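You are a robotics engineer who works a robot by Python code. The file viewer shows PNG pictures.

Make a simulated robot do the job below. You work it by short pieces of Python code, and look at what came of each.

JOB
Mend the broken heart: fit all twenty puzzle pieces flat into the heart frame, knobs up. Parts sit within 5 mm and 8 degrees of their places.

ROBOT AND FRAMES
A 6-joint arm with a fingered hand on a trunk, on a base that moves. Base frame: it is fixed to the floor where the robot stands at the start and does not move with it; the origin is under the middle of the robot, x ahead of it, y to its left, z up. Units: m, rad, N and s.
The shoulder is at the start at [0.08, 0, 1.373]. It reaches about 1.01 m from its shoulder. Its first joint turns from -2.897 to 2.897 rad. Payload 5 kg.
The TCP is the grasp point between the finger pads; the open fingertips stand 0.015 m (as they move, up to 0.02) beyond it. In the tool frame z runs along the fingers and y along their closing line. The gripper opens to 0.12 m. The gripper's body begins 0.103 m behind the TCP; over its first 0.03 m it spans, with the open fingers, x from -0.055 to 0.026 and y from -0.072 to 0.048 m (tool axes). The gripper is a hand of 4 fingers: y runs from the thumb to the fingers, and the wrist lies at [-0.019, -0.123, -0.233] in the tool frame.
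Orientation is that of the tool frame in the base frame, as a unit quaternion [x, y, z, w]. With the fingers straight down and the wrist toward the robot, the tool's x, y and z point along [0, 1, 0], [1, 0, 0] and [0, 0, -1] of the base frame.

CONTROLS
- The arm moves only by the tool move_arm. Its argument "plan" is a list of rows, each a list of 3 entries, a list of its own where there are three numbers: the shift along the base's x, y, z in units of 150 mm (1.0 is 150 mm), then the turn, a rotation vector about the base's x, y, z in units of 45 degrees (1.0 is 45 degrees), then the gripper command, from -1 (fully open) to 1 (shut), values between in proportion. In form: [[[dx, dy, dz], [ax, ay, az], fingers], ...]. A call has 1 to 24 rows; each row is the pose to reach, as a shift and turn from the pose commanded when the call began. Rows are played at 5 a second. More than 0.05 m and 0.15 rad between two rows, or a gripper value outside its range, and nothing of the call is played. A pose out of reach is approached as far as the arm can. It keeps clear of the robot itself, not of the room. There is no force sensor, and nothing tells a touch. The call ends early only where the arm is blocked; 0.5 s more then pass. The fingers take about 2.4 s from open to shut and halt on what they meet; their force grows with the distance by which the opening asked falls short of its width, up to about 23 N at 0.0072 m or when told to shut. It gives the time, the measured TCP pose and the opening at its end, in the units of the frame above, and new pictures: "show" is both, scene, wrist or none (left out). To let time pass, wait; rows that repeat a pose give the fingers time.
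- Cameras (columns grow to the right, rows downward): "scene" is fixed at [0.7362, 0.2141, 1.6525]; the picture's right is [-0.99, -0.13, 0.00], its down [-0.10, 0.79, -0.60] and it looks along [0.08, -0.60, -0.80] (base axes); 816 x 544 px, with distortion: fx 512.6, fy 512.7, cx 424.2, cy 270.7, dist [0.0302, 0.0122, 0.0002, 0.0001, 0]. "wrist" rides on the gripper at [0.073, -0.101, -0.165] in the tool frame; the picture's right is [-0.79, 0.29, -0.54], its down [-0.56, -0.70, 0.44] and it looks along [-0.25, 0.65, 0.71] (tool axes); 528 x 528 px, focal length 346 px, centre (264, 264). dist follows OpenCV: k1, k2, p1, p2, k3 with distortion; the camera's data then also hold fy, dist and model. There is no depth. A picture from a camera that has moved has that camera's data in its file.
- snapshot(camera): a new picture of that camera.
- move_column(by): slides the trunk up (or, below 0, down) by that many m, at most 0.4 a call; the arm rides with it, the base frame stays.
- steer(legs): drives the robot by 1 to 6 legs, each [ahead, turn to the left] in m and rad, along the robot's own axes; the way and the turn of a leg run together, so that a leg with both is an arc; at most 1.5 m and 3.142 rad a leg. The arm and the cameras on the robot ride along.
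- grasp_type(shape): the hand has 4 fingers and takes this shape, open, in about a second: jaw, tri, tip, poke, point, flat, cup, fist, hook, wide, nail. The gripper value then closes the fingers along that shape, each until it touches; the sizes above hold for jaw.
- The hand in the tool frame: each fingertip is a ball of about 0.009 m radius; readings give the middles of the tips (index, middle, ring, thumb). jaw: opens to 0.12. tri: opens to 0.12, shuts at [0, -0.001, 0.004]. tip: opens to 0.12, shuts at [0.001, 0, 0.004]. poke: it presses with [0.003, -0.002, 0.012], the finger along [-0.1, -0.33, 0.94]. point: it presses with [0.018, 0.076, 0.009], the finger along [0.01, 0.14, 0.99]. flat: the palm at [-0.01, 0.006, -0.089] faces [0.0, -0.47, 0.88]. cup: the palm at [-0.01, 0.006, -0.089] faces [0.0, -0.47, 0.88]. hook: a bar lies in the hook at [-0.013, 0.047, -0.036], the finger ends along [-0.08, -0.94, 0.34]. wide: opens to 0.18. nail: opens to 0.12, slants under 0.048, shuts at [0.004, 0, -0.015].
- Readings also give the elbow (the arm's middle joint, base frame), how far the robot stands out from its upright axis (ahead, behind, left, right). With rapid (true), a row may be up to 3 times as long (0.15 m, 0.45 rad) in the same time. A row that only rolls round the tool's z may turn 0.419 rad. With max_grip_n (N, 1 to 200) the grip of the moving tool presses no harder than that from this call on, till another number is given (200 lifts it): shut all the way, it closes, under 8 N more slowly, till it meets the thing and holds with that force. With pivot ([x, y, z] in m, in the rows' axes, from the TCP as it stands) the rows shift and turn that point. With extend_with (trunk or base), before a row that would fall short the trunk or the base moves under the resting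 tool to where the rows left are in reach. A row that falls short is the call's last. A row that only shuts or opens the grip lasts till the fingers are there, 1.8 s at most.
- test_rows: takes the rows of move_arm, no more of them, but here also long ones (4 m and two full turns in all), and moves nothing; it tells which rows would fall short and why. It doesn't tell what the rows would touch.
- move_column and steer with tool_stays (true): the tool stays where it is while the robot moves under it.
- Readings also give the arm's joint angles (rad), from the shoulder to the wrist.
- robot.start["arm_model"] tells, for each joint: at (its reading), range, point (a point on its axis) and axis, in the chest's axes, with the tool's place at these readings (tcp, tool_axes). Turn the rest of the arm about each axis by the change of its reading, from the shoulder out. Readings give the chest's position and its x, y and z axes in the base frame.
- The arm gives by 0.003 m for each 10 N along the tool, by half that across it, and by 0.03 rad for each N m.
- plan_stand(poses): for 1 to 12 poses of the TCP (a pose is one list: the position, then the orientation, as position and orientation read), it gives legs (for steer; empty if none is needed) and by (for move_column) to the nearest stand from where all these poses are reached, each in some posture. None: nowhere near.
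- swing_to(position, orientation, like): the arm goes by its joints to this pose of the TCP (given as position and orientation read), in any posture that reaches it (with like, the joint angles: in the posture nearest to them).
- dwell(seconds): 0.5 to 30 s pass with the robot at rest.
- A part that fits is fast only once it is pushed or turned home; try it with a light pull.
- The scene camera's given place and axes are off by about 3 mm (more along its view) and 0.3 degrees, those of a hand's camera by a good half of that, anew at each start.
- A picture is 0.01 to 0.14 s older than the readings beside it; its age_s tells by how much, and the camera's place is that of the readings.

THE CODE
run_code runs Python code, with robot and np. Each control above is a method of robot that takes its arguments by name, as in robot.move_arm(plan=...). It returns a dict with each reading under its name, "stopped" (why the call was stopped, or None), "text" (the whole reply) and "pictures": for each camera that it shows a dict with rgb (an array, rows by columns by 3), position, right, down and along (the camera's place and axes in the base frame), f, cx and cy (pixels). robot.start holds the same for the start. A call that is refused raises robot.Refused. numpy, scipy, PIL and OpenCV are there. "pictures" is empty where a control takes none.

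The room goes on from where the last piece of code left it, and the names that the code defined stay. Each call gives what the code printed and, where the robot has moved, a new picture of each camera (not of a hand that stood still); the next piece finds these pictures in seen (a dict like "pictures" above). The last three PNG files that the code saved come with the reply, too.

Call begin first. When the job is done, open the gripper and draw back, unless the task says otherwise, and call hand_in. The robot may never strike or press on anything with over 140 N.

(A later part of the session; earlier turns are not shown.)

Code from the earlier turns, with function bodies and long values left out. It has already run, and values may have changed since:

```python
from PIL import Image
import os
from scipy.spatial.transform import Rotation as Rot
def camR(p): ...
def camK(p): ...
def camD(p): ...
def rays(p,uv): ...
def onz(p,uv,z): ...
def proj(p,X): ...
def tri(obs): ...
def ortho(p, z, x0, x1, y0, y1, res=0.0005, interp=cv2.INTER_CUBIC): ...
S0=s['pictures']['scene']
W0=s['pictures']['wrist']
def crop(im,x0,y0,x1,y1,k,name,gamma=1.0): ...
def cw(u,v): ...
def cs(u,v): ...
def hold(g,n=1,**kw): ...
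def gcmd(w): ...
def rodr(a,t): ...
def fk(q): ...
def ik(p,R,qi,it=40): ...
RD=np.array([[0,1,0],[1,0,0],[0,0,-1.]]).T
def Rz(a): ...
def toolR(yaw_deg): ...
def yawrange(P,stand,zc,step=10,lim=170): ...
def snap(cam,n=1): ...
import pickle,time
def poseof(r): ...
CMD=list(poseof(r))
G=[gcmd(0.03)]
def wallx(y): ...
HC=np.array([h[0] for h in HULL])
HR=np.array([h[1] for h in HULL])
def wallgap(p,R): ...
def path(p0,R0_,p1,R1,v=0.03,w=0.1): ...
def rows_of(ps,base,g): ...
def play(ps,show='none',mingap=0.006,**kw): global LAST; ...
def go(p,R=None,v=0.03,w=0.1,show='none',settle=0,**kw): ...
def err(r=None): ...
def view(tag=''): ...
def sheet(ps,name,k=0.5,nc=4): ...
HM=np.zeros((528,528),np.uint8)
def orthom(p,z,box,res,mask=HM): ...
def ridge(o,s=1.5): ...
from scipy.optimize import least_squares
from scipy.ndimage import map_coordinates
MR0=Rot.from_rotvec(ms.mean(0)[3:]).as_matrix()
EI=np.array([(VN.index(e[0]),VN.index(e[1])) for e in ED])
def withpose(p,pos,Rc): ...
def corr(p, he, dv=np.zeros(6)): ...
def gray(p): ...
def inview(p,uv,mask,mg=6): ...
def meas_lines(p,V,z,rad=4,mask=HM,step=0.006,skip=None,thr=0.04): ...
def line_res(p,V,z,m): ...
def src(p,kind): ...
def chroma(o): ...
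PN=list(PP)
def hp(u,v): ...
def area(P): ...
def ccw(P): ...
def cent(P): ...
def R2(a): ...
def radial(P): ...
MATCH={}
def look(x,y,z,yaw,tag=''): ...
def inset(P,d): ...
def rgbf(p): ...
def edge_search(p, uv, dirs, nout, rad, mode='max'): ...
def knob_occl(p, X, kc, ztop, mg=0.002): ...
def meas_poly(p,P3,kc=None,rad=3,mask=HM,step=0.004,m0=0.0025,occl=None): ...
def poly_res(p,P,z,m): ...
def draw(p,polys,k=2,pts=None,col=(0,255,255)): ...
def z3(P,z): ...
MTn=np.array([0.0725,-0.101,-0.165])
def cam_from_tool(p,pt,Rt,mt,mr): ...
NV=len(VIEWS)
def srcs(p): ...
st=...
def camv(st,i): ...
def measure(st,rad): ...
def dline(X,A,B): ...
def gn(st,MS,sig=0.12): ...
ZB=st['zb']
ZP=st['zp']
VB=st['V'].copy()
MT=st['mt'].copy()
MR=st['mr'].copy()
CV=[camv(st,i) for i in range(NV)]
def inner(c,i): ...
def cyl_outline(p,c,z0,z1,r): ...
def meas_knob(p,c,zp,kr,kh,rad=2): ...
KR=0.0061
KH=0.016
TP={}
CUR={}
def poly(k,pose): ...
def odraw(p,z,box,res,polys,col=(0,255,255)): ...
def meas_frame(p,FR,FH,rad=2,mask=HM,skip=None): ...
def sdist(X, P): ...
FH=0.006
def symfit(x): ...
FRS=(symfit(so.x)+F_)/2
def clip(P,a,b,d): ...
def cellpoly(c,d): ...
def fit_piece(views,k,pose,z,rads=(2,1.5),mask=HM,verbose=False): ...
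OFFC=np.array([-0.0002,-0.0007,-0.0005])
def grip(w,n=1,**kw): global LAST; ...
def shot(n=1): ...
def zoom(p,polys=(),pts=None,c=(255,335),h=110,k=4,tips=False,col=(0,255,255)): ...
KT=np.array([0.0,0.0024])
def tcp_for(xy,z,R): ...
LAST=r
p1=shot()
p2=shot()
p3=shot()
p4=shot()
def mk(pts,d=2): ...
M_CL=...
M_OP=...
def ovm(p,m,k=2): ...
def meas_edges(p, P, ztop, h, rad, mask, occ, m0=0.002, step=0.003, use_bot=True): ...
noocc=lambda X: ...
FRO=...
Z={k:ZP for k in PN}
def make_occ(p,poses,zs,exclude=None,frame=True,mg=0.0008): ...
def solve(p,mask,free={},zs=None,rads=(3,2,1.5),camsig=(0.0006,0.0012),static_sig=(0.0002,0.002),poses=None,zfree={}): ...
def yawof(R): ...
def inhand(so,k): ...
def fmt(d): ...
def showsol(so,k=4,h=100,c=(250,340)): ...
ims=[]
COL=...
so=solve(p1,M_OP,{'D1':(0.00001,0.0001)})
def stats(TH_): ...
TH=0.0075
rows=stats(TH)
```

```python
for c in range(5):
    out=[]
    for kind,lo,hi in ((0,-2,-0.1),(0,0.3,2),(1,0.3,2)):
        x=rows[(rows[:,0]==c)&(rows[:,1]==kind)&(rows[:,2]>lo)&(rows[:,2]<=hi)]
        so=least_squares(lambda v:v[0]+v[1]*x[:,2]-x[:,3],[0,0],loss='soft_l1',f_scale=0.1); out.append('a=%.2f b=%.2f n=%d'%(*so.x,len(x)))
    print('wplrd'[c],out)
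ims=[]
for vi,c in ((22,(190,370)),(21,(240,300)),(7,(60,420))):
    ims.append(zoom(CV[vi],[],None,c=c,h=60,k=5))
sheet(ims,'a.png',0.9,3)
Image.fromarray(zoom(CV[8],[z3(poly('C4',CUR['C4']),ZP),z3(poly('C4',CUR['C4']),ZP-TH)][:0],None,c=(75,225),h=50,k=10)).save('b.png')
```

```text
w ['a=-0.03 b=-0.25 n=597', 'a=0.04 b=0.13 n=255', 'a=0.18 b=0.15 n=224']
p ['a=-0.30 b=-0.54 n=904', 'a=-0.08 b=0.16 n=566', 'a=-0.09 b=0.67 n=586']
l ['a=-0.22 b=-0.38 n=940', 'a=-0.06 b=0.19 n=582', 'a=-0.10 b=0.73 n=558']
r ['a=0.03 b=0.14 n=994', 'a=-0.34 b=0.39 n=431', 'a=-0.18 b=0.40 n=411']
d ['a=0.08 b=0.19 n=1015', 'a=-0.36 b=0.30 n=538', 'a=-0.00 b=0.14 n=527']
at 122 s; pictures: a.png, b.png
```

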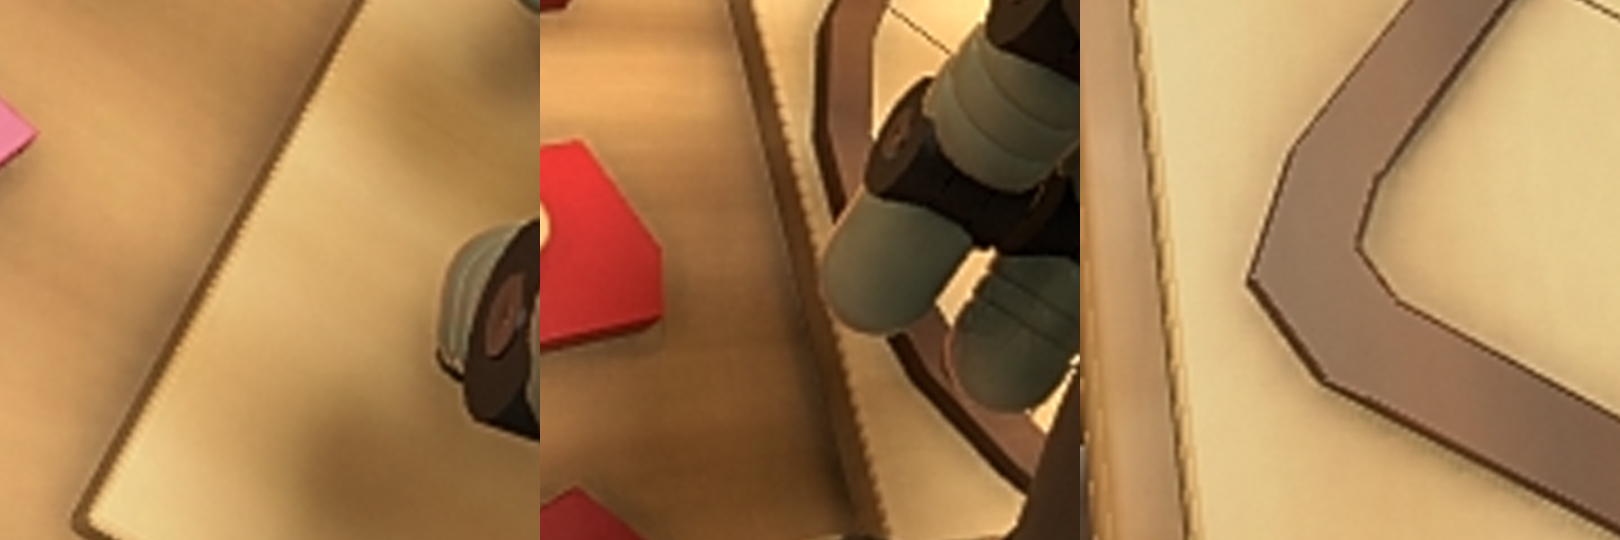

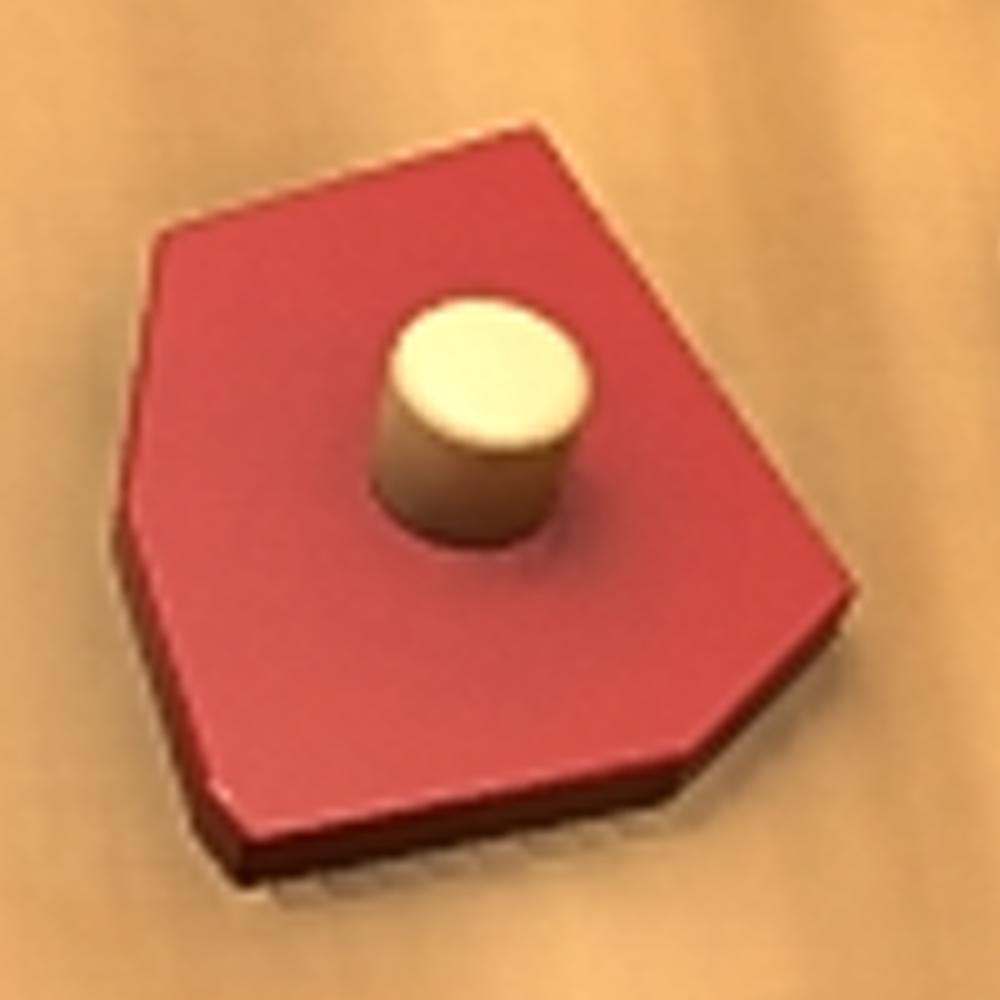

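```python
TH=0.0078; ZPB=ZP+0.012
import inspect
_me=meas_edges
def meas_edges(p,P,ztop,h,rad,mask,occ,m0=0.002,step=0.003,use_bot=True):
    n=len(P);Xs=[];Ds=[];Es=[]
    for i in range(n):
        a,b=P[i],P[(i+1)%n]; L=np.linalg.norm(b-a)
        if L<0.0035: continue
        ts=np.array([0.5]) if L<2*m0+0.002 else np.linspace(m0/L,1-m0/L,int((L-2*m0)/step)+2)
        Xs.append(a+np.outer(ts,b-a)); Ds.append(np.tile((b-a)/L,(len(ts),1))); Es+=[i]*len(ts)
    X=z3(np.vstack(Xs),ztop);D=z3(np.vstack(Ds),0);N=np.c_[D[:,1],-D[:,0],D[:,2]];E=np.array(Es)
    fr=((X-p['position'])@camR(p))[:,2]>0.05
    X,D,N,E=X[fr],D[fr],N[fr],E[fr]
    if not len(X): return np.zeros((0,4))
    uv=proj(p,X); d=proj(p,X+D*0.001)-uv; nn=np.c_[-d[:,1],d[:,0]]; nn/=np.linalg.norm(nn,axis=1,keepdims=True)
    nn*=np.sign(((proj(p,X+N*0.001)-uv)*nn).sum(1))[:,None]
    Xb=X-[0,0,h]; ub=proj(p,Xb); side=((ub-uv)*nn).sum(1); out=[]
    if not (inview(p,uv,mask)|inview(p,ub,mask)).any(): return np.zeros((0,4))
    vb=~occ(Xb); wide=side>2.8
    for kind,u,XX,sel in ((0,uv,X,(side<0.6)|wide),(1,ub,Xb,wide&vb&use_bot)):
        sel=sel&inview(p,u,mask)&~occ(XX)
        if sel.any():
            m,ok,b=edge_search(p,u[sel],d[sel],nn[sel],rad); out.append(np.c_[E[sel],m,np.full(len(m),kind)][ok])
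    return np.vstack(out) if out else np.zeros((0,4))
def polygap(P,Q): 
    def dens(P): return np.vstack([P+(np.roll(P,-1,0)-P)*t for t in np.linspace(0,1,8,endpoint=False)])
    return min(sdist(dens(P),Q).min(),sdist(dens(Q),P).min())
for p,mask,dz in ((p1,M_OP,0),(p2,M_CL,0),(p3,M_CL,0.02),(p4,M_CL,0.02)):
    zs=dict(Z);zs['D1']=ZP+dz
    so=solve(p,mask,{'D1':(0.002,0.05)},zs); ih=inhand(so,'D1')
    print(fmt(so['poses']['D1']-CUR['D1']),fmt(so['sd']['D1']),'in hand',np.round(ih[:3]*1e3,2),round(np.degrees(ih[3]),2),so['info']['D1'])
IH=ih.copy()
def tool_for(ih,xy,ztop,R): return np.r_[xy,ztop]-R@ih[:3]
def predict(p,ih):
    X=p['tp']+p['tR']@ih[:3]; return np.r_[X[:2],ih[3]+yawof(p['tR'])],X[2]
R=toolR(-35); newp=np.r_[0.790,-0.127,IH[3]+np.radians(-35)]
print([ (j,round(polygap(poly('D1',newp),poly(j,CUR[j]))*1e3,1)) for j in ('C1','D0','D2','C0','C2')])
go(CMD[0]+[0,0,0.015],v=0.01)
go(tool_for(IH,newp[:2],ZP+0.035,R)-OFFC,R,settle=1)
def heldshot(k,ih,rest=None,sig=(0.0007,0.03),n=1):
    p=shot(n); ps=dict(CUR); zs=dict(Z)
    ps[k],zs[k]=predict(p,ih)
    so=solve(p,M_CL,{k:(0.002,0.05)},zs,rads=(2.5,),poses=ps)
    ps=dict(CUR); ps[k],zs[k]=predict(so['q'],ih)
    if rest is not None: zs[k]=max(rest,zs[k])
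    p2=dict(p);p2['tp'],p2['tR']=so['q']['tp'],so['q']['tR']
    so=solve(p2,M_CL,{k:sig},zs,rads=(2,1.5),poses=ps)
    so['off']=so['q']['tp']-p['cmd'][0]; so['ih']=inhand(so,k); return so
def rep(tag,so,k,ref):
    ih=inhand(so,k); print(tag,'vs ref',fmt(so['poses'][k]-ref),'sd',fmt(so['sd'][k]),'z %.2f'%((so['zs'][k]-ZP)*1e3),'ih',np.round(ih[:3]*1e3,2),round(np.degrees(ih[3]),2),'off',np.round((so['q']['tp']-so['q']['cmd'][0])*1e3,2),so['info'].get(k))
go(tool_for(IH,newp[:2],ZP+0.003,R)-OFFC,R,v=0.008,settle=3)
s1=heldshot('D1',IH); rep('hover',s1,'D1',newp)
go(CMD[0]+[0,0,ZP-s1['zs']['D1']-0.0003],v=0.002,settle=3)
s2=heldshot('D1',IH,rest=ZP); rep('down',s2,'D1',newp)
grip(0.018,3)
CUR['D1']=s2['poses']['D1']
s3=solve(shot(),M_OP,{'D1':(0.002,0.05)}); rep('open',s3,'D1',newp)
go(CMD[0]+[0,0,0.03],v=0.008,settle=3)
s4=solve(shot(),M_OP,{'D1':(0.002,0.05)}); rep('up',s4,'D1',newp)
CUR['D1']=s4['poses']['D1']
sheet([showsol(x,3) for x in (s1,s2,s3,s4)],'a.png',1,2)
```

```text
(0.13,0.05 mm, -0.06 deg) (0.12,0.14 mm, 0.40 deg) in hand [-0.23  2.7  16.71] 108.73 (38, 0.04208675557958077)
(0.59,-0.28 mm, -2.47 deg) (0.11,0.13 mm, 0.25 deg) in hand [-0.73  3.02 16.65] 106.32 (53, 0.07041091961053868)
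(0.14,-0.67 mm, -1.48 deg) (0.13,0.14 mm, 0.29 deg) in hand [-0.85  2.85 16.6 ] 107.3 (45, 0.11491886584389863)
(0.05,-0.70 mm, -1.49 deg) (0.13,0.14 mm, 0.29 deg) in hand [-0.84  2.78 16.55] 107.29 (45, 0.12653470146627502)
[('C1', np.float64(21.4)), ('D0', np.float64(46.6)), ('D2', np.float64(35.7)), ('C0', np.float64(53.2)), ('C2', np.float64(55.7))]
hover vs ref (0.00,-0.00 mm, -6.78 deg) sd (0.12,0.13 mm, 0.25 deg) z 3.48 ih [-0.45  3.12 16.63] 100.49 off [-0.71 -0.85  0.07] (53, 0.1275807702322612)
down vs ref (0.37,0.28 mm, -7.07 deg) sd (0.12,0.13 mm, 0.24 deg) z 0.18 ih [-0.41  3.2  16.65] 100.2 off [-0.44 -0.54  0.56] (53, 0.09708309906986731)
open vs ref (-0.31,0.41 mm, -7.34 deg) sd (0.12,0.13 mm, 0.29 deg) z -0.00 ih [-0.53  2.55 16.08] 99.93 off [-0.53 -0.7  -0.18] (45, 0.075418121458959)
up vs ref (-0.34,0.38 mm, -7.12 deg) sd (0.12,0.13 mm, 0.25 deg) z 0.00 ih [-0.58  2.93 46.21] 100.13 off [-0.88 -0.49 -0.05] (58, 0.0632257882565942)
at 131 s; pictures: scene, wrist, a.png
```

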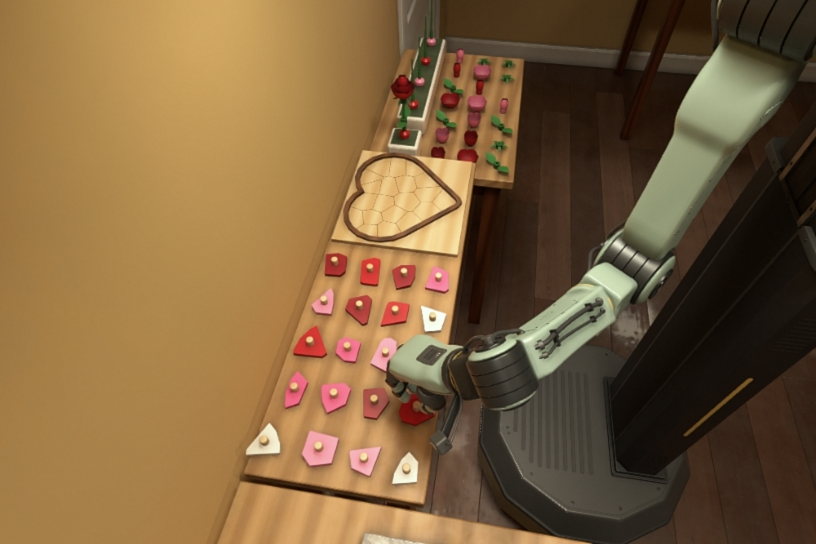

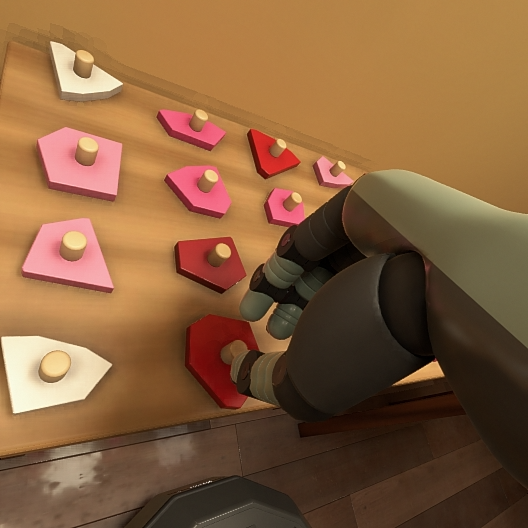

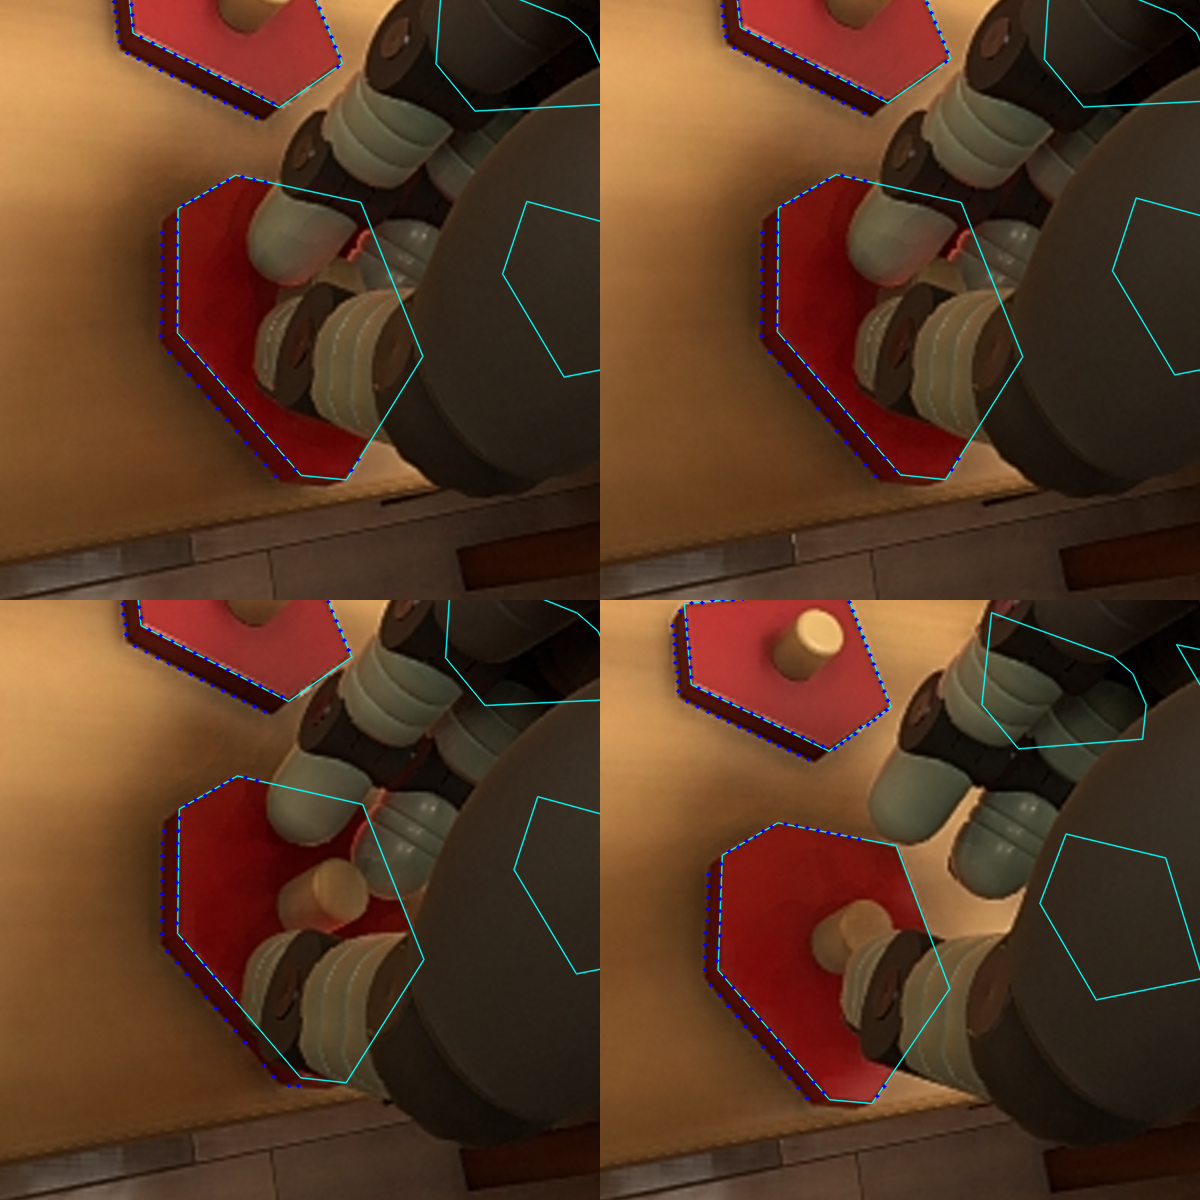

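```python
go(CMD[0]+[0,0,0.03])
Rt=camR(W0)@MR0.T; W0c=cam_from_tool(W0,np.array(W0['position'])-Rt@MTn,Rt,MT,MR)
# profile across the skirting, averaged along the wall
ys=np.linspace(-0.62,-0.12,150); prof=[]
for x in np.arange(1.03,1.17,0.003):
    uv=proj(W0c,np.c_[x+0.033*ys,ys,0*ys]); prof.append((x,*[map_coordinates(W0['rgb'][...,c].astype(float),[uv[:,1],uv[:,0]],order=1).mean() for c in range(3)]))
for q in prof: print('%.3f %5.1f %5.1f %5.1f'%q, '#'*int(q[3]))
print(W0c['position'])
print(tri([(S0,(402.5,88)),(CV[1],(510,465))]))
crop(W0['rgb'],130,280,260,380,9,'a.png',0.5)
```

```text
1.030  28.1  12.0   4.1 ####
1.033  27.7  11.8   4.1 ####
1.036  27.3  11.6   4.2 ####
1.039  26.6  11.3   4.3 ####
1.042  25.3  10.5   4.0 ###
1.045  22.7   8.3   2.4 ##
1.048  22.3   8.2   2.4 ##
1.051  24.0  10.2   3.8 ###
1.054  22.0   8.7   2.1 ##
1.057  25.5  12.6   5.0 #####
1.060  36.5  23.6  14.2 ##############
1.063  42.3  28.7  17.9 #################
1.066  45.8  31.0  19.1 ###################
1.069  48.8  32.9  20.0 ####################
1.072  51.4  34.5  21.0 ####################
1.075  53.4  35.8  21.9 #####################
1.078  54.7  36.7  22.4 ######################
1.081  55.4  37.1  22.6 ######################
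1.084  55.8  37.3  22.7 ######################
1.087  56.1  37.5  22.8 ######################
1.090  56.2  37.6  22.7 ######################
1.093  56.4  37.6  22.6 ######################
1.096  56.6  37.8  22.5 ######################
1.099  56.6  37.7  22.1 ######################
1.102  58.1  38.8  23.0 #######################
1.105  64.1  44.5  28.4 ############################
1.108  67.1  47.1  30.8 ##############################
1.111  67.0  46.9  30.5 ##############################
1.114  66.8  47.1  30.9 ##############################
1.117  65.1  46.2  30.6 ##############################
1.120  58.4  40.5  25.7 #########################
1.123  49.6  32.5  18.4 ##################
1.126  42.2  25.0  11.0 ##########
1.129  40.2  21.8   7.0 ######
1.132  43.0  23.0   6.7 ######
1.135  46.1  24.6   7.0 #######
1.138  48.5  25.8   7.3 #######
1.141  50.2  26.7   7.6 #######
1.144  51.2  27.3   7.7 #######
1.147  51.8  27.5   7.7 #######
1.150  52.2  27.7   7.7 #######
1.153  52.4  27.7   7.6 #######
1.156  52.3  27.6   7.5 #######
1.159  52.2  27.6   7.4 #######
1.162  52.2  27.6   7.4 #######
1.165  52.1  27.6   7.3 #######
1.168  52.1  27.5   7.4 #######
[ 0.4433 -0.1635  1.2275]
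(array([ 0.9164, -0.8312,  0.9628]), [array([ 1.5, -2.6]), array([-15.3,  -9.5])])
at 132 s; pictures: scene, wrist, a.png
```

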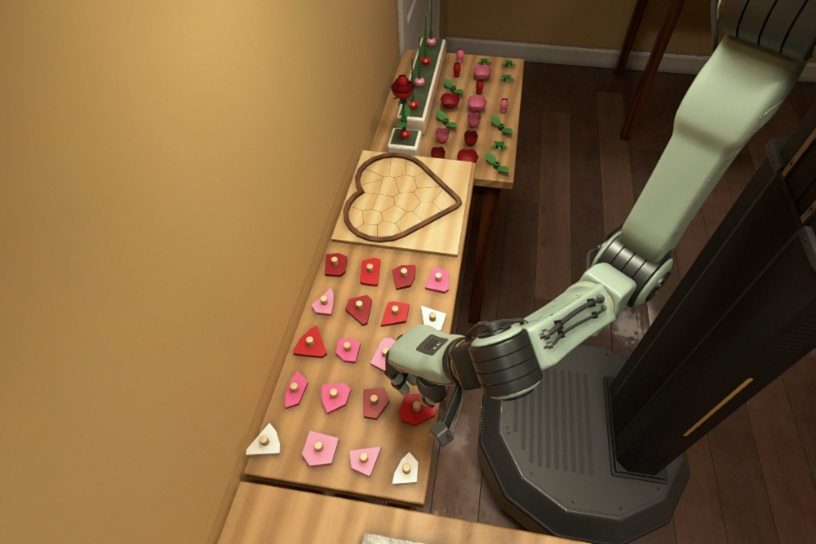

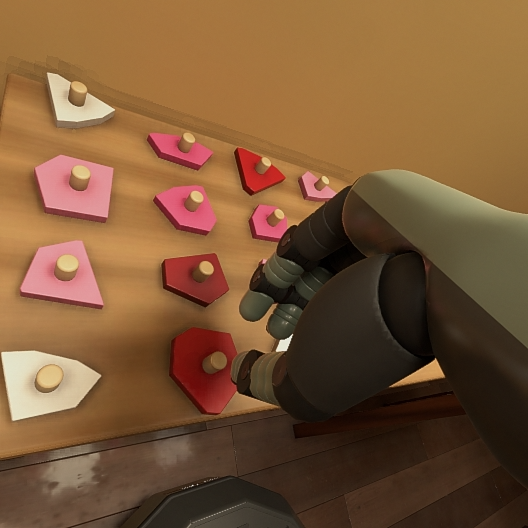

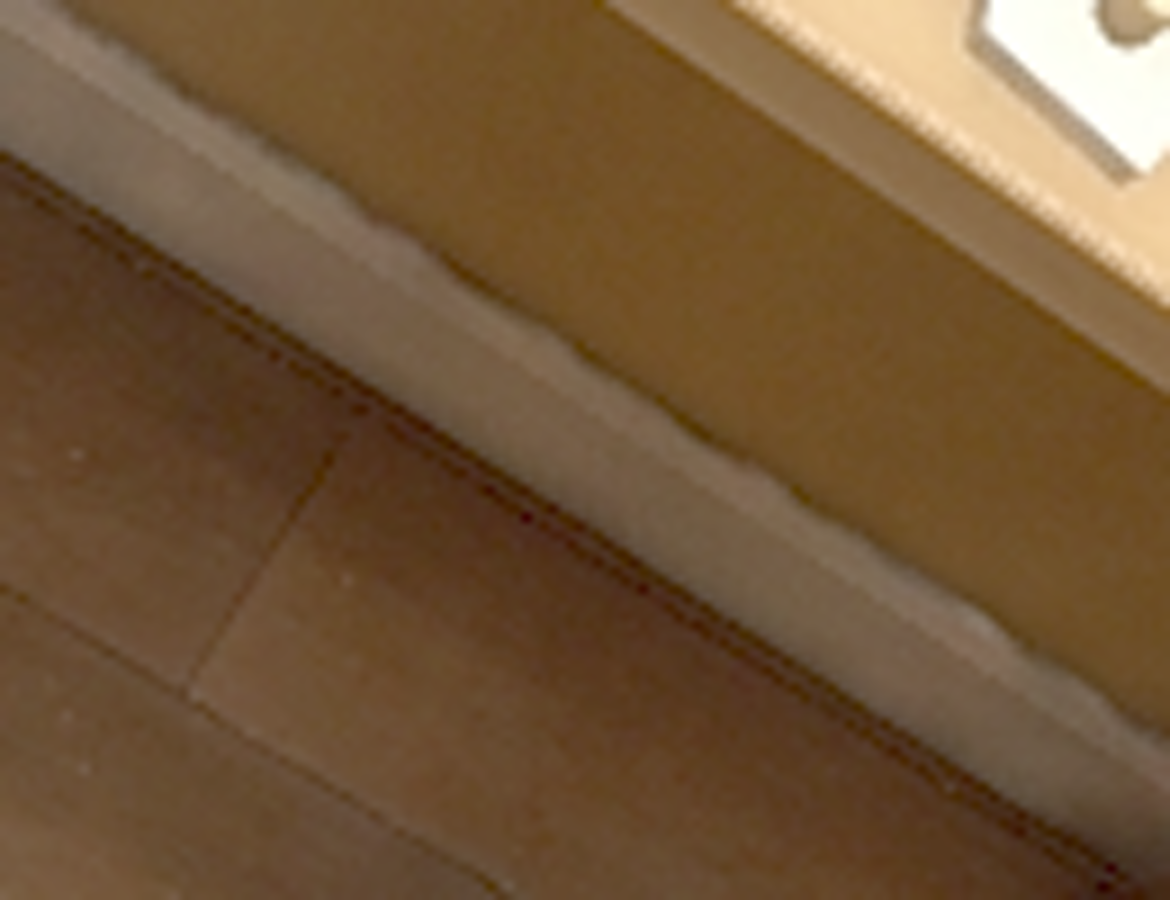

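```python
Rt=toolR(-0.6); Wx=cam_from_tool(W0,np.array([0.8942,-0.6171,1.0635])+st['off'][1],Rt,MT,MR)
print(tri([(S0,(402.5,88)),(Wx,(388,462))]), tri([(S0,(404,135)),(Wx,(308,463))]),tri([(CV[1],(324,470)),(Wx,(308,463))]))
def wallx(y): return 1.076+0.033*y
ROSE=np.array([0.922,-0.868,0.945])
def rosegap(p,R):
    X=HC@R.T+p; X[:,2]=np.maximum(X[:,2],ROSE[2]); return float(np.min(np.linalg.norm(X-ROSE,axis=1)-HR-0.035))
BASE=np.array([0.3518,-0.3736,1.406]);RB=Rz(-0.0108)
def ikw(p,R,qi=None):
    pl=RB.T@(p-BASE)
    if qi is None:
        qi,ok=ik(pl,RB.T@toolR(0),[-np.arctan2(pl[1],pl[0]-0.08),-0.2,0,1.4,0.1,-1.3,0])
    return ik(pl,RB.T@R,qi,30)
def tipsat(w): return np.array([[0.011,w/2+0.009],[-0.0115,w/2+0.009],[0,-w/2-0.010],[0,-w/2-0.013],[0.011,w/2+0.011],[-0.0115,w/2+0.011]])
def knobgap(xy,yaw,others,w=0.016):
    R=toolR(yaw); X=(np.c_[tipsat(w)-[-0.0005,0.003],np.zeros(6)]@R.T)[:,:2]+xy
    return float(np.min(np.linalg.norm(X[:,None]-np.array(others),axis=2))-0.0095-KR) if len(others) else 1
def feas(xy,z,yaw):
    R=toolR(yaw);p=np.r_[xy,z]-R@np.r_[KT,0]
    ok=True
    for dz in (0,0.05):
        q,o=ikw(p+[0,0,dz],R); ok&=o and abs(q[5])<1.95 and 0.3<q[3]<2.5
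    return ok,wallgap(p,R),rosegap(p+[0,0,0.03],R)
YS=list(range(-90,91,10))
print('   ',' '.join('%4d'%y for y in YS))
for k in PN:
    row=[]
    for y in YS:
        ok,wg,rg=feas(TP[k][:2],ZPB+0.0165,y); kg=knobgap(TP[k][:2],y,[TP[j][:2] for j in PN if j!=k])
        row.append('   x' if not ok else '   W' if wg<0.008 else '   R' if rg<0.02 else '%4d'%(kg*1e3))
    print(k,' '.join(row),' cell',MATCH[k][0],'turn',round(-np.degrees(CUR[k][2])))
print('pick wall gaps')
for k in PN:
    row=[]
    for y in YS:
        ok,wg,rg=feas(CUR[k][:2],ZP+0.0165,y); row.append('   x' if not ok else '%4d'%(wg*1e3))
    print(k,' '.join(row))
```

```text
(array([ 0.9282, -0.8777,  0.9246]), [array([0.1, 0.1]), array([ 0.2, -0.2])]) (array([ 0.9274, -0.868 ,  0.7931]), [array([0., 0.]), array([ 0., -0.])]) (array([ 0.9319, -0.8801,  0.777 ]), [array([ 0.1, -0.5]), array([-0. ,  0.3])])
     -90  -80  -70  -60  -50  -40  -30  -20  -10    0   10   20   30   40   50   60   70   80   90
A0    W    W   -3   -2    0    3    7   11   14    W    W    W    9    7    4    2    x    x    x  cell 19 turn 144
A1    W    W   14   11   10    9    7    3    0    W    W    W    0    W    W   12   12    W    W  cell 1 turn 22
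A2    W   12   16   20   18   14   10    6    3    1    1    2    5    8   10   13    x    x    x  cell 20 turn -26
A3   13   10    7    5    3    2    3    4    7    8    5    3    2    3    4    7    9    x    x  cell 15 turn 40
A4   16   17   17   14   11    8    6    5    5    6    6    6    6    7    5    5    x    x    x  cell 14 turn 11
B0   15   17   19   20   20   20   22   21   19   17   16   15   12   11   10    x    x    x    x  cell 10 turn -130
B1   17   15   14   12    9    7    6    7    8   10   12    9    8    7    7    8   10    x    x  cell 6 turn 88
B2    W    1    3    6    3    1    0    1    2    5    6    4    2    1    1    2    5    7    x  cell 4 turn -163
B3    8   11   11    9    7    7    5    5    7    9   13   16   21   21   19    x    x    x    x  cell 12 turn 102
B4   15   15   12   10    7    6    4    1   -1   -1    0    2    5    5    6    7    9    x    x  cell 16 turn -180
C0    W    W    7    4    2    1    1    2    3    0    0    0    2    5    9   12    8    4    x  cell 18 turn 14
C1   13   10    6    4    3    3    5    8   10   12   11    9    7    7    8   10   10    x    x  cell 5 turn -17
C2   11   14   12    9    7    5    4    3    5    5    2    1    1    3    4    5    7    9    x  cell 17 turn 16
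C3   13   11   10    9   10   12   14   14   11   10   10   10   12   14    x    x    x    x    x  cell 11 turn -132
C4    W    W   12   12   12   14   10    7    4    3    3    5    7   11   15   12   10    9    W  cell 2 turn 156
D0    W    8    6    5    5    6    8    8    5    3    2    3    5    8   11    7    3    1    x  cell 3 turn 90
D1   15   19   22   22   19   17   15   15   17   18   16   15   14   14   15   17    x    x    x  cell 9 turn -65
D2    7    7    8   10    7    4    2    2    4    7   10   13   15   13   12   10    x    x    x  cell 7 turn -29
D3    4    2    2    3    6    9   11   10   10   11   13   15   13   11    8    x    x    x    x  cell 13 turn -152
D4   10    8    7    7    7    9   12   11    8    7    7    8    9   12   12   13    x    x    x  cell 8 turn 144
pick wall gaps
A0    x    x    x    x   -2   -6   -8  -12  -16  -19  -20  -19  -17  -18  -18  -17  -16  -24  -46
A1    x  -18    4   21   16   13   10    7    2    0   -1    0    1    0    0    1    2   -5  -27
A2  -39  -18    4   21   16   13   11    7    3    0    0    0    1    1    0    1    2   -4  -26
A3  -39  -18    4   21   16   13   10    7    2    0    0    0    1    0    0    1    2   -4  -26
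A4  -45  -23    0   16   11    8    5    2   -2   -4   -6   -5   -3   -4   -4   -3   -2  -10  -32
B0    x   52   75   92   87   84   81   78   73   71   70   70   72   71   71   72   73   66   44
B1    x    x    x   92   87   84   81   78   73   71   70   70   72   71   71   72   73   66   44
B2    x    x   75   92   87   84   82   78   74   71   70   70   72   72   71   72   73   66   44
B3    x    x   75   92   87   84   81   78   73   71   70   70   72   71   71   72   73   66   44
B4    x   52   75   92   87   84   81   78   73   71   70   70   72   71   71   72   73   66    x
C0    x    x    x    x  163  160  157  154  149  147  146  146  148  148  147  148  149  142  120
C1    x    x    x    x  158  155  152  149  144  142  141  141  143  142  142  143  144  137  115
C2    x    x    x  163  158  155  152  149  144  142  141  141  143  142  142  143  144  137  115
C3    x    x    x  163  158  155  153  149  145  142  141  141  143  143  142  143  144  137    x
C4    x  123  146  163  158  155  152  149  144  142  141  141  143  142  142  143  144    x    x
D0    x    x    x    x    x  230  228  224  220  217  216  216  219  218  217  219  219  212  190
D1    x    x    x    x    x  229  226  223  218  216  215  215  217  216  216  217  218  211  189
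D2    x    x    x    x  229  226  223  220  215  213  211  212  214  213  213  214  215  208  186
D3    x    x    x  237  232  229  226  223  218  216  214  215  217  216  216  217  218  210    x
D4    x    x  218  235  230  226  224  220  216  213  212  213  215  214  214  215    x    x    x
at 132 s; pictures: none, as the robot has not moved
```

```python
ROSE=np.array([0.928,-0.878,0.925]); KT=np.array([-0.0006,0.0029]); OFFC=np.array([-0.0006,-0.0007,-0.0002])
ZT=0.885; WOP=0.018; HOLD={}
def wrap(a): return (a+np.pi)%(2*np.pi)-np.pi
def travel(p,R,v=0.035,w=0.12):
    p=np.array(p,float); ps=[]; cur=(CMD[0],CMD[1])
    if cur[0][2]<ZT-0.002: ps+=path(*cur,np.r_[cur[0][:2],ZT],cur[1],0.015); cur=ps[-1]
    top=np.r_[p[:2],max(ZT,p[2])]; mid=path(*cur,top,R,v,w)
    if min(wallgap(*x) for x in mid)<0.012:   # keep off the wall on the way
        xs=min(0.965,cur[0][0]); a=np.r_[xs,cur[0][1],cur[0][2]]; b=np.r_[min(0.965,top[0]),top[1:]]
        mid=path(*cur,a,cur[1],v,w)+path(a,cur[1],b,R,v,w)+path(b,R,top,R,0.02,w)
    ps+=mid+[mid[-1]]+path(top,R,p,R,0.015)
    assert min(rosegap(*x) for x in ps)>0.015
    return play(ps+[ps[-1]]*3)
def coarse_theta(q,k,pose,z,mask,span=14):
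    best=[];ch=rgbf(q)
    for dth in np.radians(np.arange(-span,span+0.1,1.0)):
        P=poly(k,pose+[0,0,dth]); Q=np.roll(P,-1,0); L=np.linalg.norm(Q-P,axis=1); Xs=[];Ns=[]
        for a,b,l in zip(P,Q,L):
            n=max(1,int(l/0.002)); Xs.append(a+np.outer((np.arange(n)+.5)/n,b-a)); Ns.append(np.tile([(b-a)[1]/l,-(b-a)[0]/l],(n,1)))
        X=np.vstack(Xs);N=np.vstack(Ns); near=((q['position'][:2]-X)*N).sum(1)>0.03; tot=[]
        for zz,sel in ((z,np.ones(len(X),bool)),(z-TH,near)):
            u0=proj(q,z3(X-N*0.0009,zz));u1=proj(q,z3(X+N*0.0009,zz)); ok=sel&inview(q,u0,mask)&inview(q,u1,mask)
            tot.append(np.sqrt(sum((map_coordinates(c,u0[ok].T[::-1],order=1)-map_coordinates(c,u1[ok].T[::-1],order=1))**2 for c in ch)))
        t=np.concatenate(tot); best.append((np.sqrt(t).mean() if len(t) else 0,dth))
    return max(best)[1]
def heldshot(k,ih,rest=None,sig=(0.0006,0.03),n=1,search=0,zsig=None,free={}):
    p=shot(n); ps=dict(CUR); zs=dict(Z)
    ps[k],zs[k]=predict(p,ih)
    so=solve(p,M_CL,{k:(0.002,0.05),**free},zs,rads=(3,2),poses=ps)
    ps=dict(CUR); ps[k],zs[k]=predict(so['q'],ih)
    if rest is not None: zs[k]=max(rest,zs[k])
    if search: ps[k][2]+=coarse_theta(so['q'],k,ps[k],zs[k],M_CL,search)
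    p2=dict(p);p2['tp'],p2['tR']=so['q']['tp'],so['q']['tR']
    so=solve(p2,M_CL,{k:sig,**free},zs,rads=(2,1.5,1.5),poses=ps,zfree={k:zsig} if zsig else {})
    so['off']=so['q']['tp']-p['cmd'][0]; so['ih']=inhand(so,k); return so
LOG=[]
def pick(k,yaw,F=4,R=None,dz=0.0165,verbose=True):
    R=toolR(yaw) if R is None else R
    if abs(G[0]-gcmd(WOP))>1e-6: grip(WOP,2)
    kt=R@np.r_[KT,0]
    travel(np.r_[CUR[k][:2],Z[k]+0.036]-kt-OFFC,R)
    s0=solve(shot(),M_OP,{k:(0.0005,0.01)}); off=s0['q']['tp']-CMD[0]
    if verbose: rep(k+' above',s0,k,CUR[k])
    assert np.linalg.norm(off-OFFC)<0.003
    CUR[k]=s0['poses'][k]
    go(np.r_[CUR[k][:2],Z[k]+dz]-kt-off,R,v=0.007,settle=2)
    grip(0.0,4,max_grip_n=F)
    s1=solve(shot(),M_CL,{k:(0.001,0.05)}); ih=inhand(s1,k)
    if verbose: rep(k+' closed',s1,k,CUR[k])
    go(CMD[0]+[0,0,0.012],v=0.004,settle=3)
    s2=heldshot(k,ih,search=8)
    if verbose: rep(k+' lifted',s2,k,CUR[k]); print('   width',LAST['width'])
    HOLD.clear(); HOLD.update(k=k,ih=s2['ih']); LOG[:]=[s0,s1,s2]
def release(k,ref,soft=False):
    if soft: grip(0.0,2,max_grip_n=1)
    grip(WOP if not isinstance(soft,float) else soft,3)
    go(CMD[0]+[0,0,0.03],v=0.008,settle=3)
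    s4=solve(shot(),M_OP,{k:(0.001,0.03)}); rep(k+' let go',s4,k,ref)
    d=s4['poses'][k]-CUR[k]; print('   shift in tool axes',np.round(CMD[1].T@np.r_[d[:2],0]*1e3,2)[:2],round(np.degrees(d[2]),2))
    CUR[k]=s4['poses'][k]; HOLD.clear(); LOG.append(s4); return s4
def putdown(xy,yaw,soft=False):
    k=HOLD['k'];ih=HOLD['ih'];R=toolR(yaw); ref=np.r_[xy,ih[3]+np.radians(yaw)]
    gaps=[polygap(poly(k,ref),poly(j,CUR[j])) for j in PN if j!=k]; assert min(gaps)>0.005,min(gaps)
    travel(tool_for(ih,xy,ZP+0.004,R)-OFFC,R)
    s1=heldshot(k,ih,search=14); rep(k+' hover',s1,k,ref)
    go(CMD[0]+[0,0,ZP-s1['zs'][k]-0.0002],v=0.002,settle=3)
    s2=heldshot(k,s1['ih'],rest=ZP); rep(k+' down',s2,k,ref)
    CUR[k]=s2['poses'][k];Z[k]=ZP; LOG.extend([s1,s2])
    return release(k,ref,soft)
def showlog(name='a.png',k=3,h=80): sheet([showsol(x,k,h,(245,340)) for x in LOG],name,1,3)
pick('D3',55,F=3)
putdown(CUR['D3'][:2]+[0.002,0],-45)
showlog(); print(np.degrees(CUR['D3'][2]))
```

```text
D3 above vs ref (0.04,0.19 mm, 0.14 deg) sd (0.12,0.13 mm, 0.29 deg) z 0.00 ih [-0.55  2.9  35.8 ] 97.28 off [-0.53 -0.65 -0.4 ] (41, 0.08902532281650785)
D3 closed vs ref (-1.15,-1.30 mm, -2.11 deg) sd (0.12,0.14 mm, 0.31 deg) z -0.00 ih [-0.27  1.11 16.97] 95.18 off [-0.4  -0.72  0.07] (37, 0.10278717430654903)
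D3 lifted vs ref (-1.63,-1.30 mm, -3.06 deg) sd (0.11,0.14 mm, 0.31 deg) z 11.48 ih [-0.17  0.94 16.89] 94.23 off [-0.7  -0.65 -0.54] (45, 0.11646400463862297)
   width 0.0028
D3 hover vs ref (-1.25,1.41 mm, 69.49 deg) sd (0.48,0.50 mm, 1.69 deg) z 36.30 ih [-0.18  0.58 17.2 ] 106.45 off [-1.85 -0.08 32.41] (2, 0.29992580255787077)
D3 down vs ref (-0.99,-0.44 mm, 69.74 deg) sd (0.45,0.47 mm, 1.58 deg) z 18.85 ih [ 0.03  0.48 16.9 ] 106.59 off [-1.43 -2.08 51.16] (2, 0.08417467939382181)
D3 let go vs ref (-0.65,-0.61 mm, 70.02 deg) sd (0.53,0.81 mm, 1.25 deg) z 0.00 ih [-0.87  2.02 66.99] 106.81 off [-2.67 -1.78 52.4 ] (10, 0.8008974656992764)
   shift in tool axes [0.13 0.36] 0.28
119.24873583508796
at 147 s; pictures: scene, wrist, a.png
```

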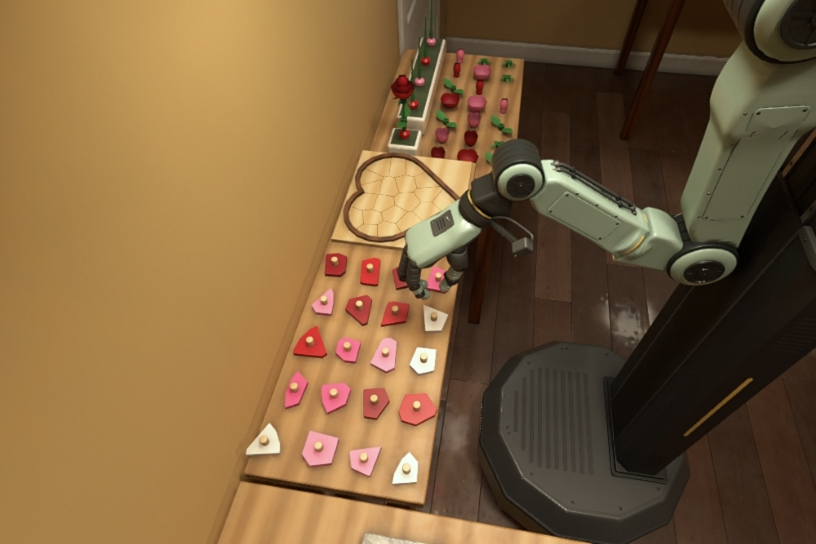

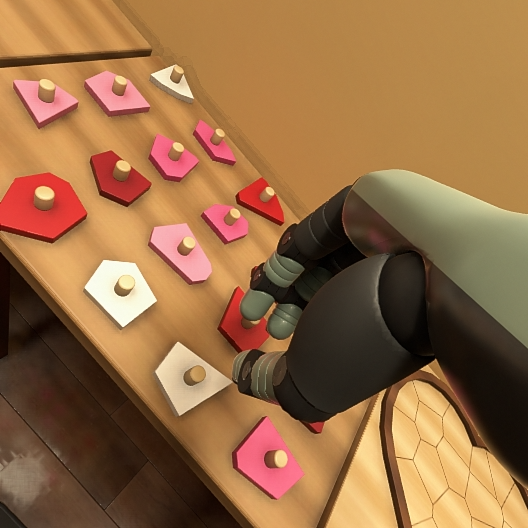

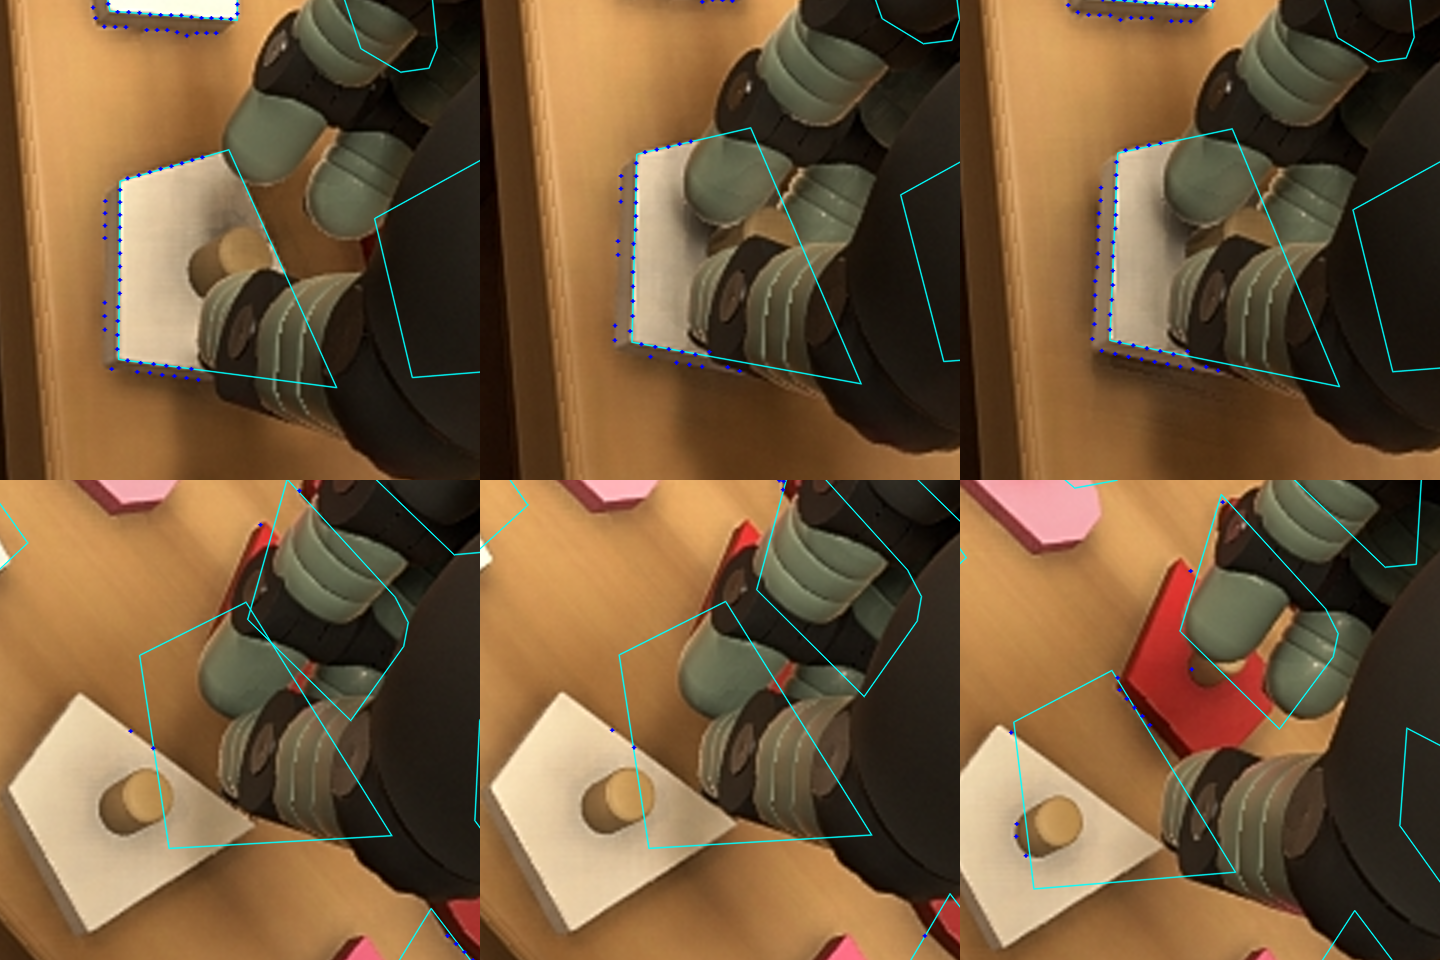

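```python
print(LAST['text']); print(CMD[0],np.degrees(yawof(CMD[1])),err())
print(open('now.json').read()[:600]); print(os.listdir('pics')[-10:])
for x in LOG: print(x['q']['tp'],np.degrees(yawof(x['q']['tR'])),x['q']['cmd'][0],x['q']['w'],x['q']['position'])
sheet([x['q'] for x in LOG[2:]],'a.png',1,2)
```

```text
clock: 146.7
position: [0.7834, -0.3078, 0.9143]
orientation: [0.593, 0.805, 0.0, -0.002]
width: 0.02
shape: tri
fingertips: [[0.0108, 0.018, 0.0044], [-0.011, 0.0183, 0.0048], [-0.0328, -0.0082, -0.0657], [0.0, -0.0187, 0.0028]]
joint angles: [-0.056, -0.262, 0.0, 2.384, 0.154, -1.496, -0.216]
elbow: [0.3639, -0.3758, 1.0011]
joints allow a turn about the tool's z of: [1.222, -1.047]
trunk travel left (down, up): [-0.688, 0.152]
robot x, y, heading: [0.3509, -0.3768, -0.009]
stands out: [0.501, 0.296, 0.338, 0.338]
chest position: [0.3515, -0.3726, 1.4053]
chest axes: [[0.9999, -0.0108, 0.0], [0.0108, 0.9999, 0.0], [0.0, 0.0, 1.0]]
[ 0.7859 -0.306   0.8223] -45.0 (array([-2.5, -1.8, 92. ]), array([ 0.22,  0.09, 62.25]))
{"scene": "pics/153_scene", "wrist": "pics/153_wrist"}
['119_wrist.png', '062_wrist.json', '010_wrist.json', '095_wrist.json', '001_scene.json', '134_wrist.json', '099_wrist.json', '093_wrist.png', '035_wrist.png', '070_wrist.png']
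[ 0.7817 -0.3097  0.8435] 55.10797064210353 [ 0.7823 -0.309   0.8439] 0.0192 [ 0.6626 -0.3509  1.0081]
[ 0.7818 -0.3096  0.8246] 55.10590268255692 [ 0.7822 -0.3089  0.8246] 0.003 [ 0.6628 -0.3508  0.9893]
[ 0.7815 -0.3095  0.836 ] 55.102937304392086 [ 0.7822 -0.3089  0.8366] 0.0028 [ 0.6624 -0.3508  1.0006]
[ 0.7841 -0.3061  0.8612] 12.264198876961915 [ 0.7859 -0.306   0.8288] 0.0 [ 0.6697 -0.2556  1.0266]
[ 0.7845 -0.3081  0.8434] 12.380814013171761 [ 0.7859 -0.306   0.7923] 0.0 [ 0.6702 -0.2575  1.0088]
[ 0.7832 -0.3078  0.8747] 12.443557025392407 [ 0.7859 -0.306   0.8223] 0.02 [ 0.6686 -0.2574  1.0399]
at 147 s; pictures: a.png
```

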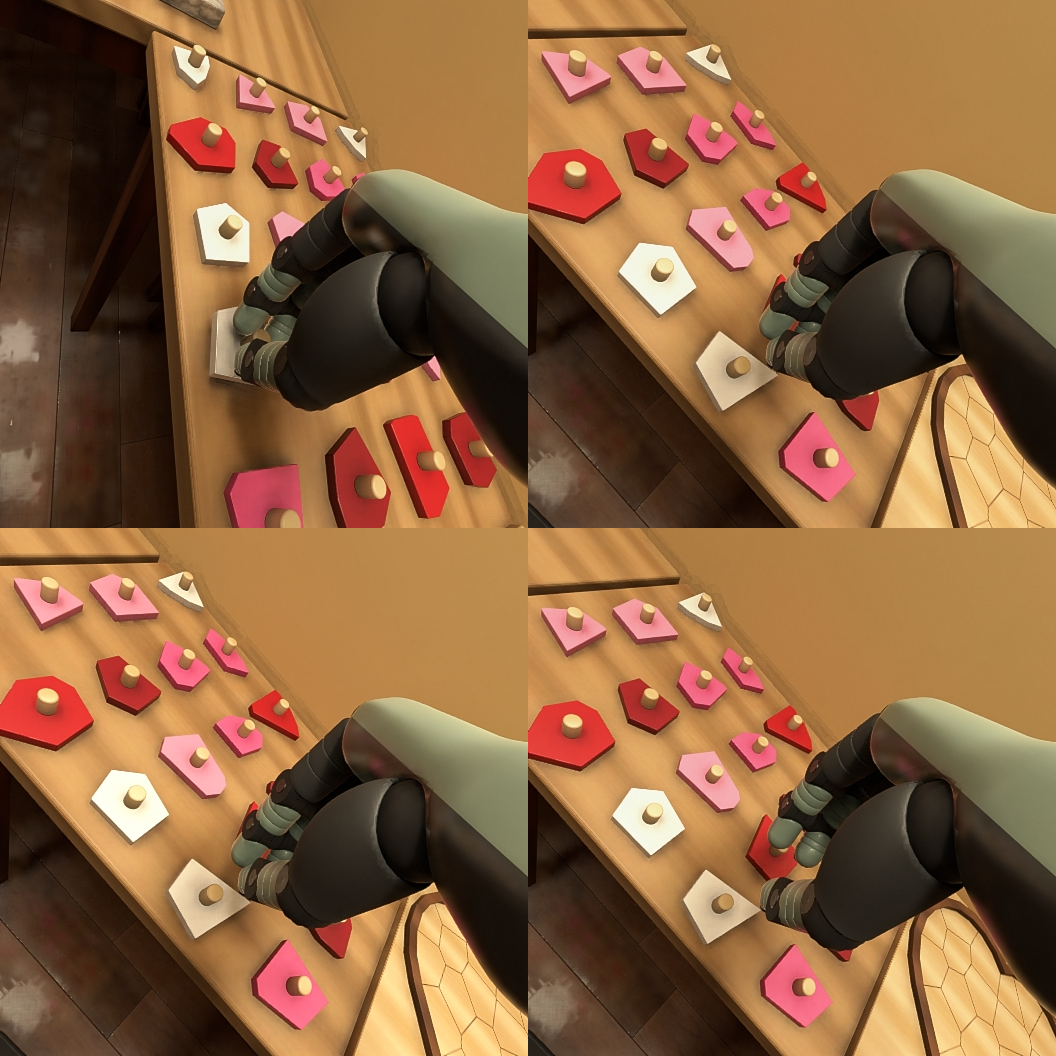

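```python
def resync():
    global LAST
    LAST=robot.move_arm(plan=[[[0,0,0],[0,0,0],G[0]]]*2)
    p,R=poseof(LAST); CMD[0]=p+st['off'][1]-OFFC; CMD[1]=R
resync(); print(CMD[0],np.degrees(yawof(CMD[1])))
p=shot(); CUR['D3']=np.array([0.7838,-0.3077,np.radians(152.2)])
ps=dict(CUR); ps.pop('D3'); so=solve(p,M_OP,poses=ps); print((so['q']['tp']-CMD[0])*1e3)
Image.fromarray(odraw(so['q'],ZP,(0.72,0.90,-0.45,-0.17),0.00025,[poly(k,CUR[k]) for k in PN])).save('a.png')
for tgt,yaw in (((0.7859,-0.306,0.83),15),((0.7859,-0.306,0.885),-45),((0.80,-0.306,0.83),0),((0.82,-0.306,0.83),0)):
    rr=robot.test_rows(plan=rows_of(path(CMD[0],CMD[1],np.array(tgt),toolR(yaw),0.01,0.1),CMD,G[0])); print(tgt,yaw,rr['text'])
```

```text
[ 0.7825 -0.3078  0.9133] 17.40608210367893
[-0.2796 -1.1458  0.9418]
(0.7859, -0.306, 0.83) 15 would fall short: row 4, 5, 6, 7, 8, 9 (row 4: the arm would meet the robot's body; short by 0.009 m and 0.0 rad; the last pose is in reach with the trunk moved by -0.1 m; with extend_with the robot looks for a place from which the rows are in reach)
fingertips at the last pose, as now bent (base frame): [[0.802, -0.291, 0.828], [0.808, -0.312, 0.827], [0.788, -0.34, 0.897], [0.769, -0.311, 0.828]]
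(0.7859, -0.306, 0.885) -45 would fall short: row 3, 4, 5, 6, 7, 8, 9, 10, 11 (row 3: the arm would meet the robot's body; short by 0.002 m and 0.087 rad; another posture of the arm reaches the last pose; with extend_with the robot looks for a place from which the rows are in reach)
fingertips at the last pose, as now bent (base frame): [[0.808, -0.311, 0.883], [0.793, -0.327, 0.882], [0.758, -0.323, 0.952], [0.774, -0.293, 0.883]]
(0.8, -0.306, 0.83) 0 would fall short: row 4, 5, 6, 7, 8, 9 (row 4: the arm would meet the robot's body; short by 0.011 m and 0.035 rad; the last pose is in reach with the trunk moved by -0.05 m; with extend_with the robot looks for a place from which the rows are in reach)
fingertips at the last pose, as now bent (base frame): [[0.82, -0.295, 0.828], [0.82, -0.317, 0.827], [0.793, -0.339, 0.897], [0.783, -0.306, 0.828]]
(0.82, -0.306, 0.83) 0 every row is in reach
fingertips at the last pose, as now bent (base frame): [[0.84, -0.295, 0.828], [0.84, -0.317, 0.827], [0.813, -0.339, 0.897], [0.803, -0.306, 0.828]]
at 147 s; pictures: scene, wrist, a.png
```

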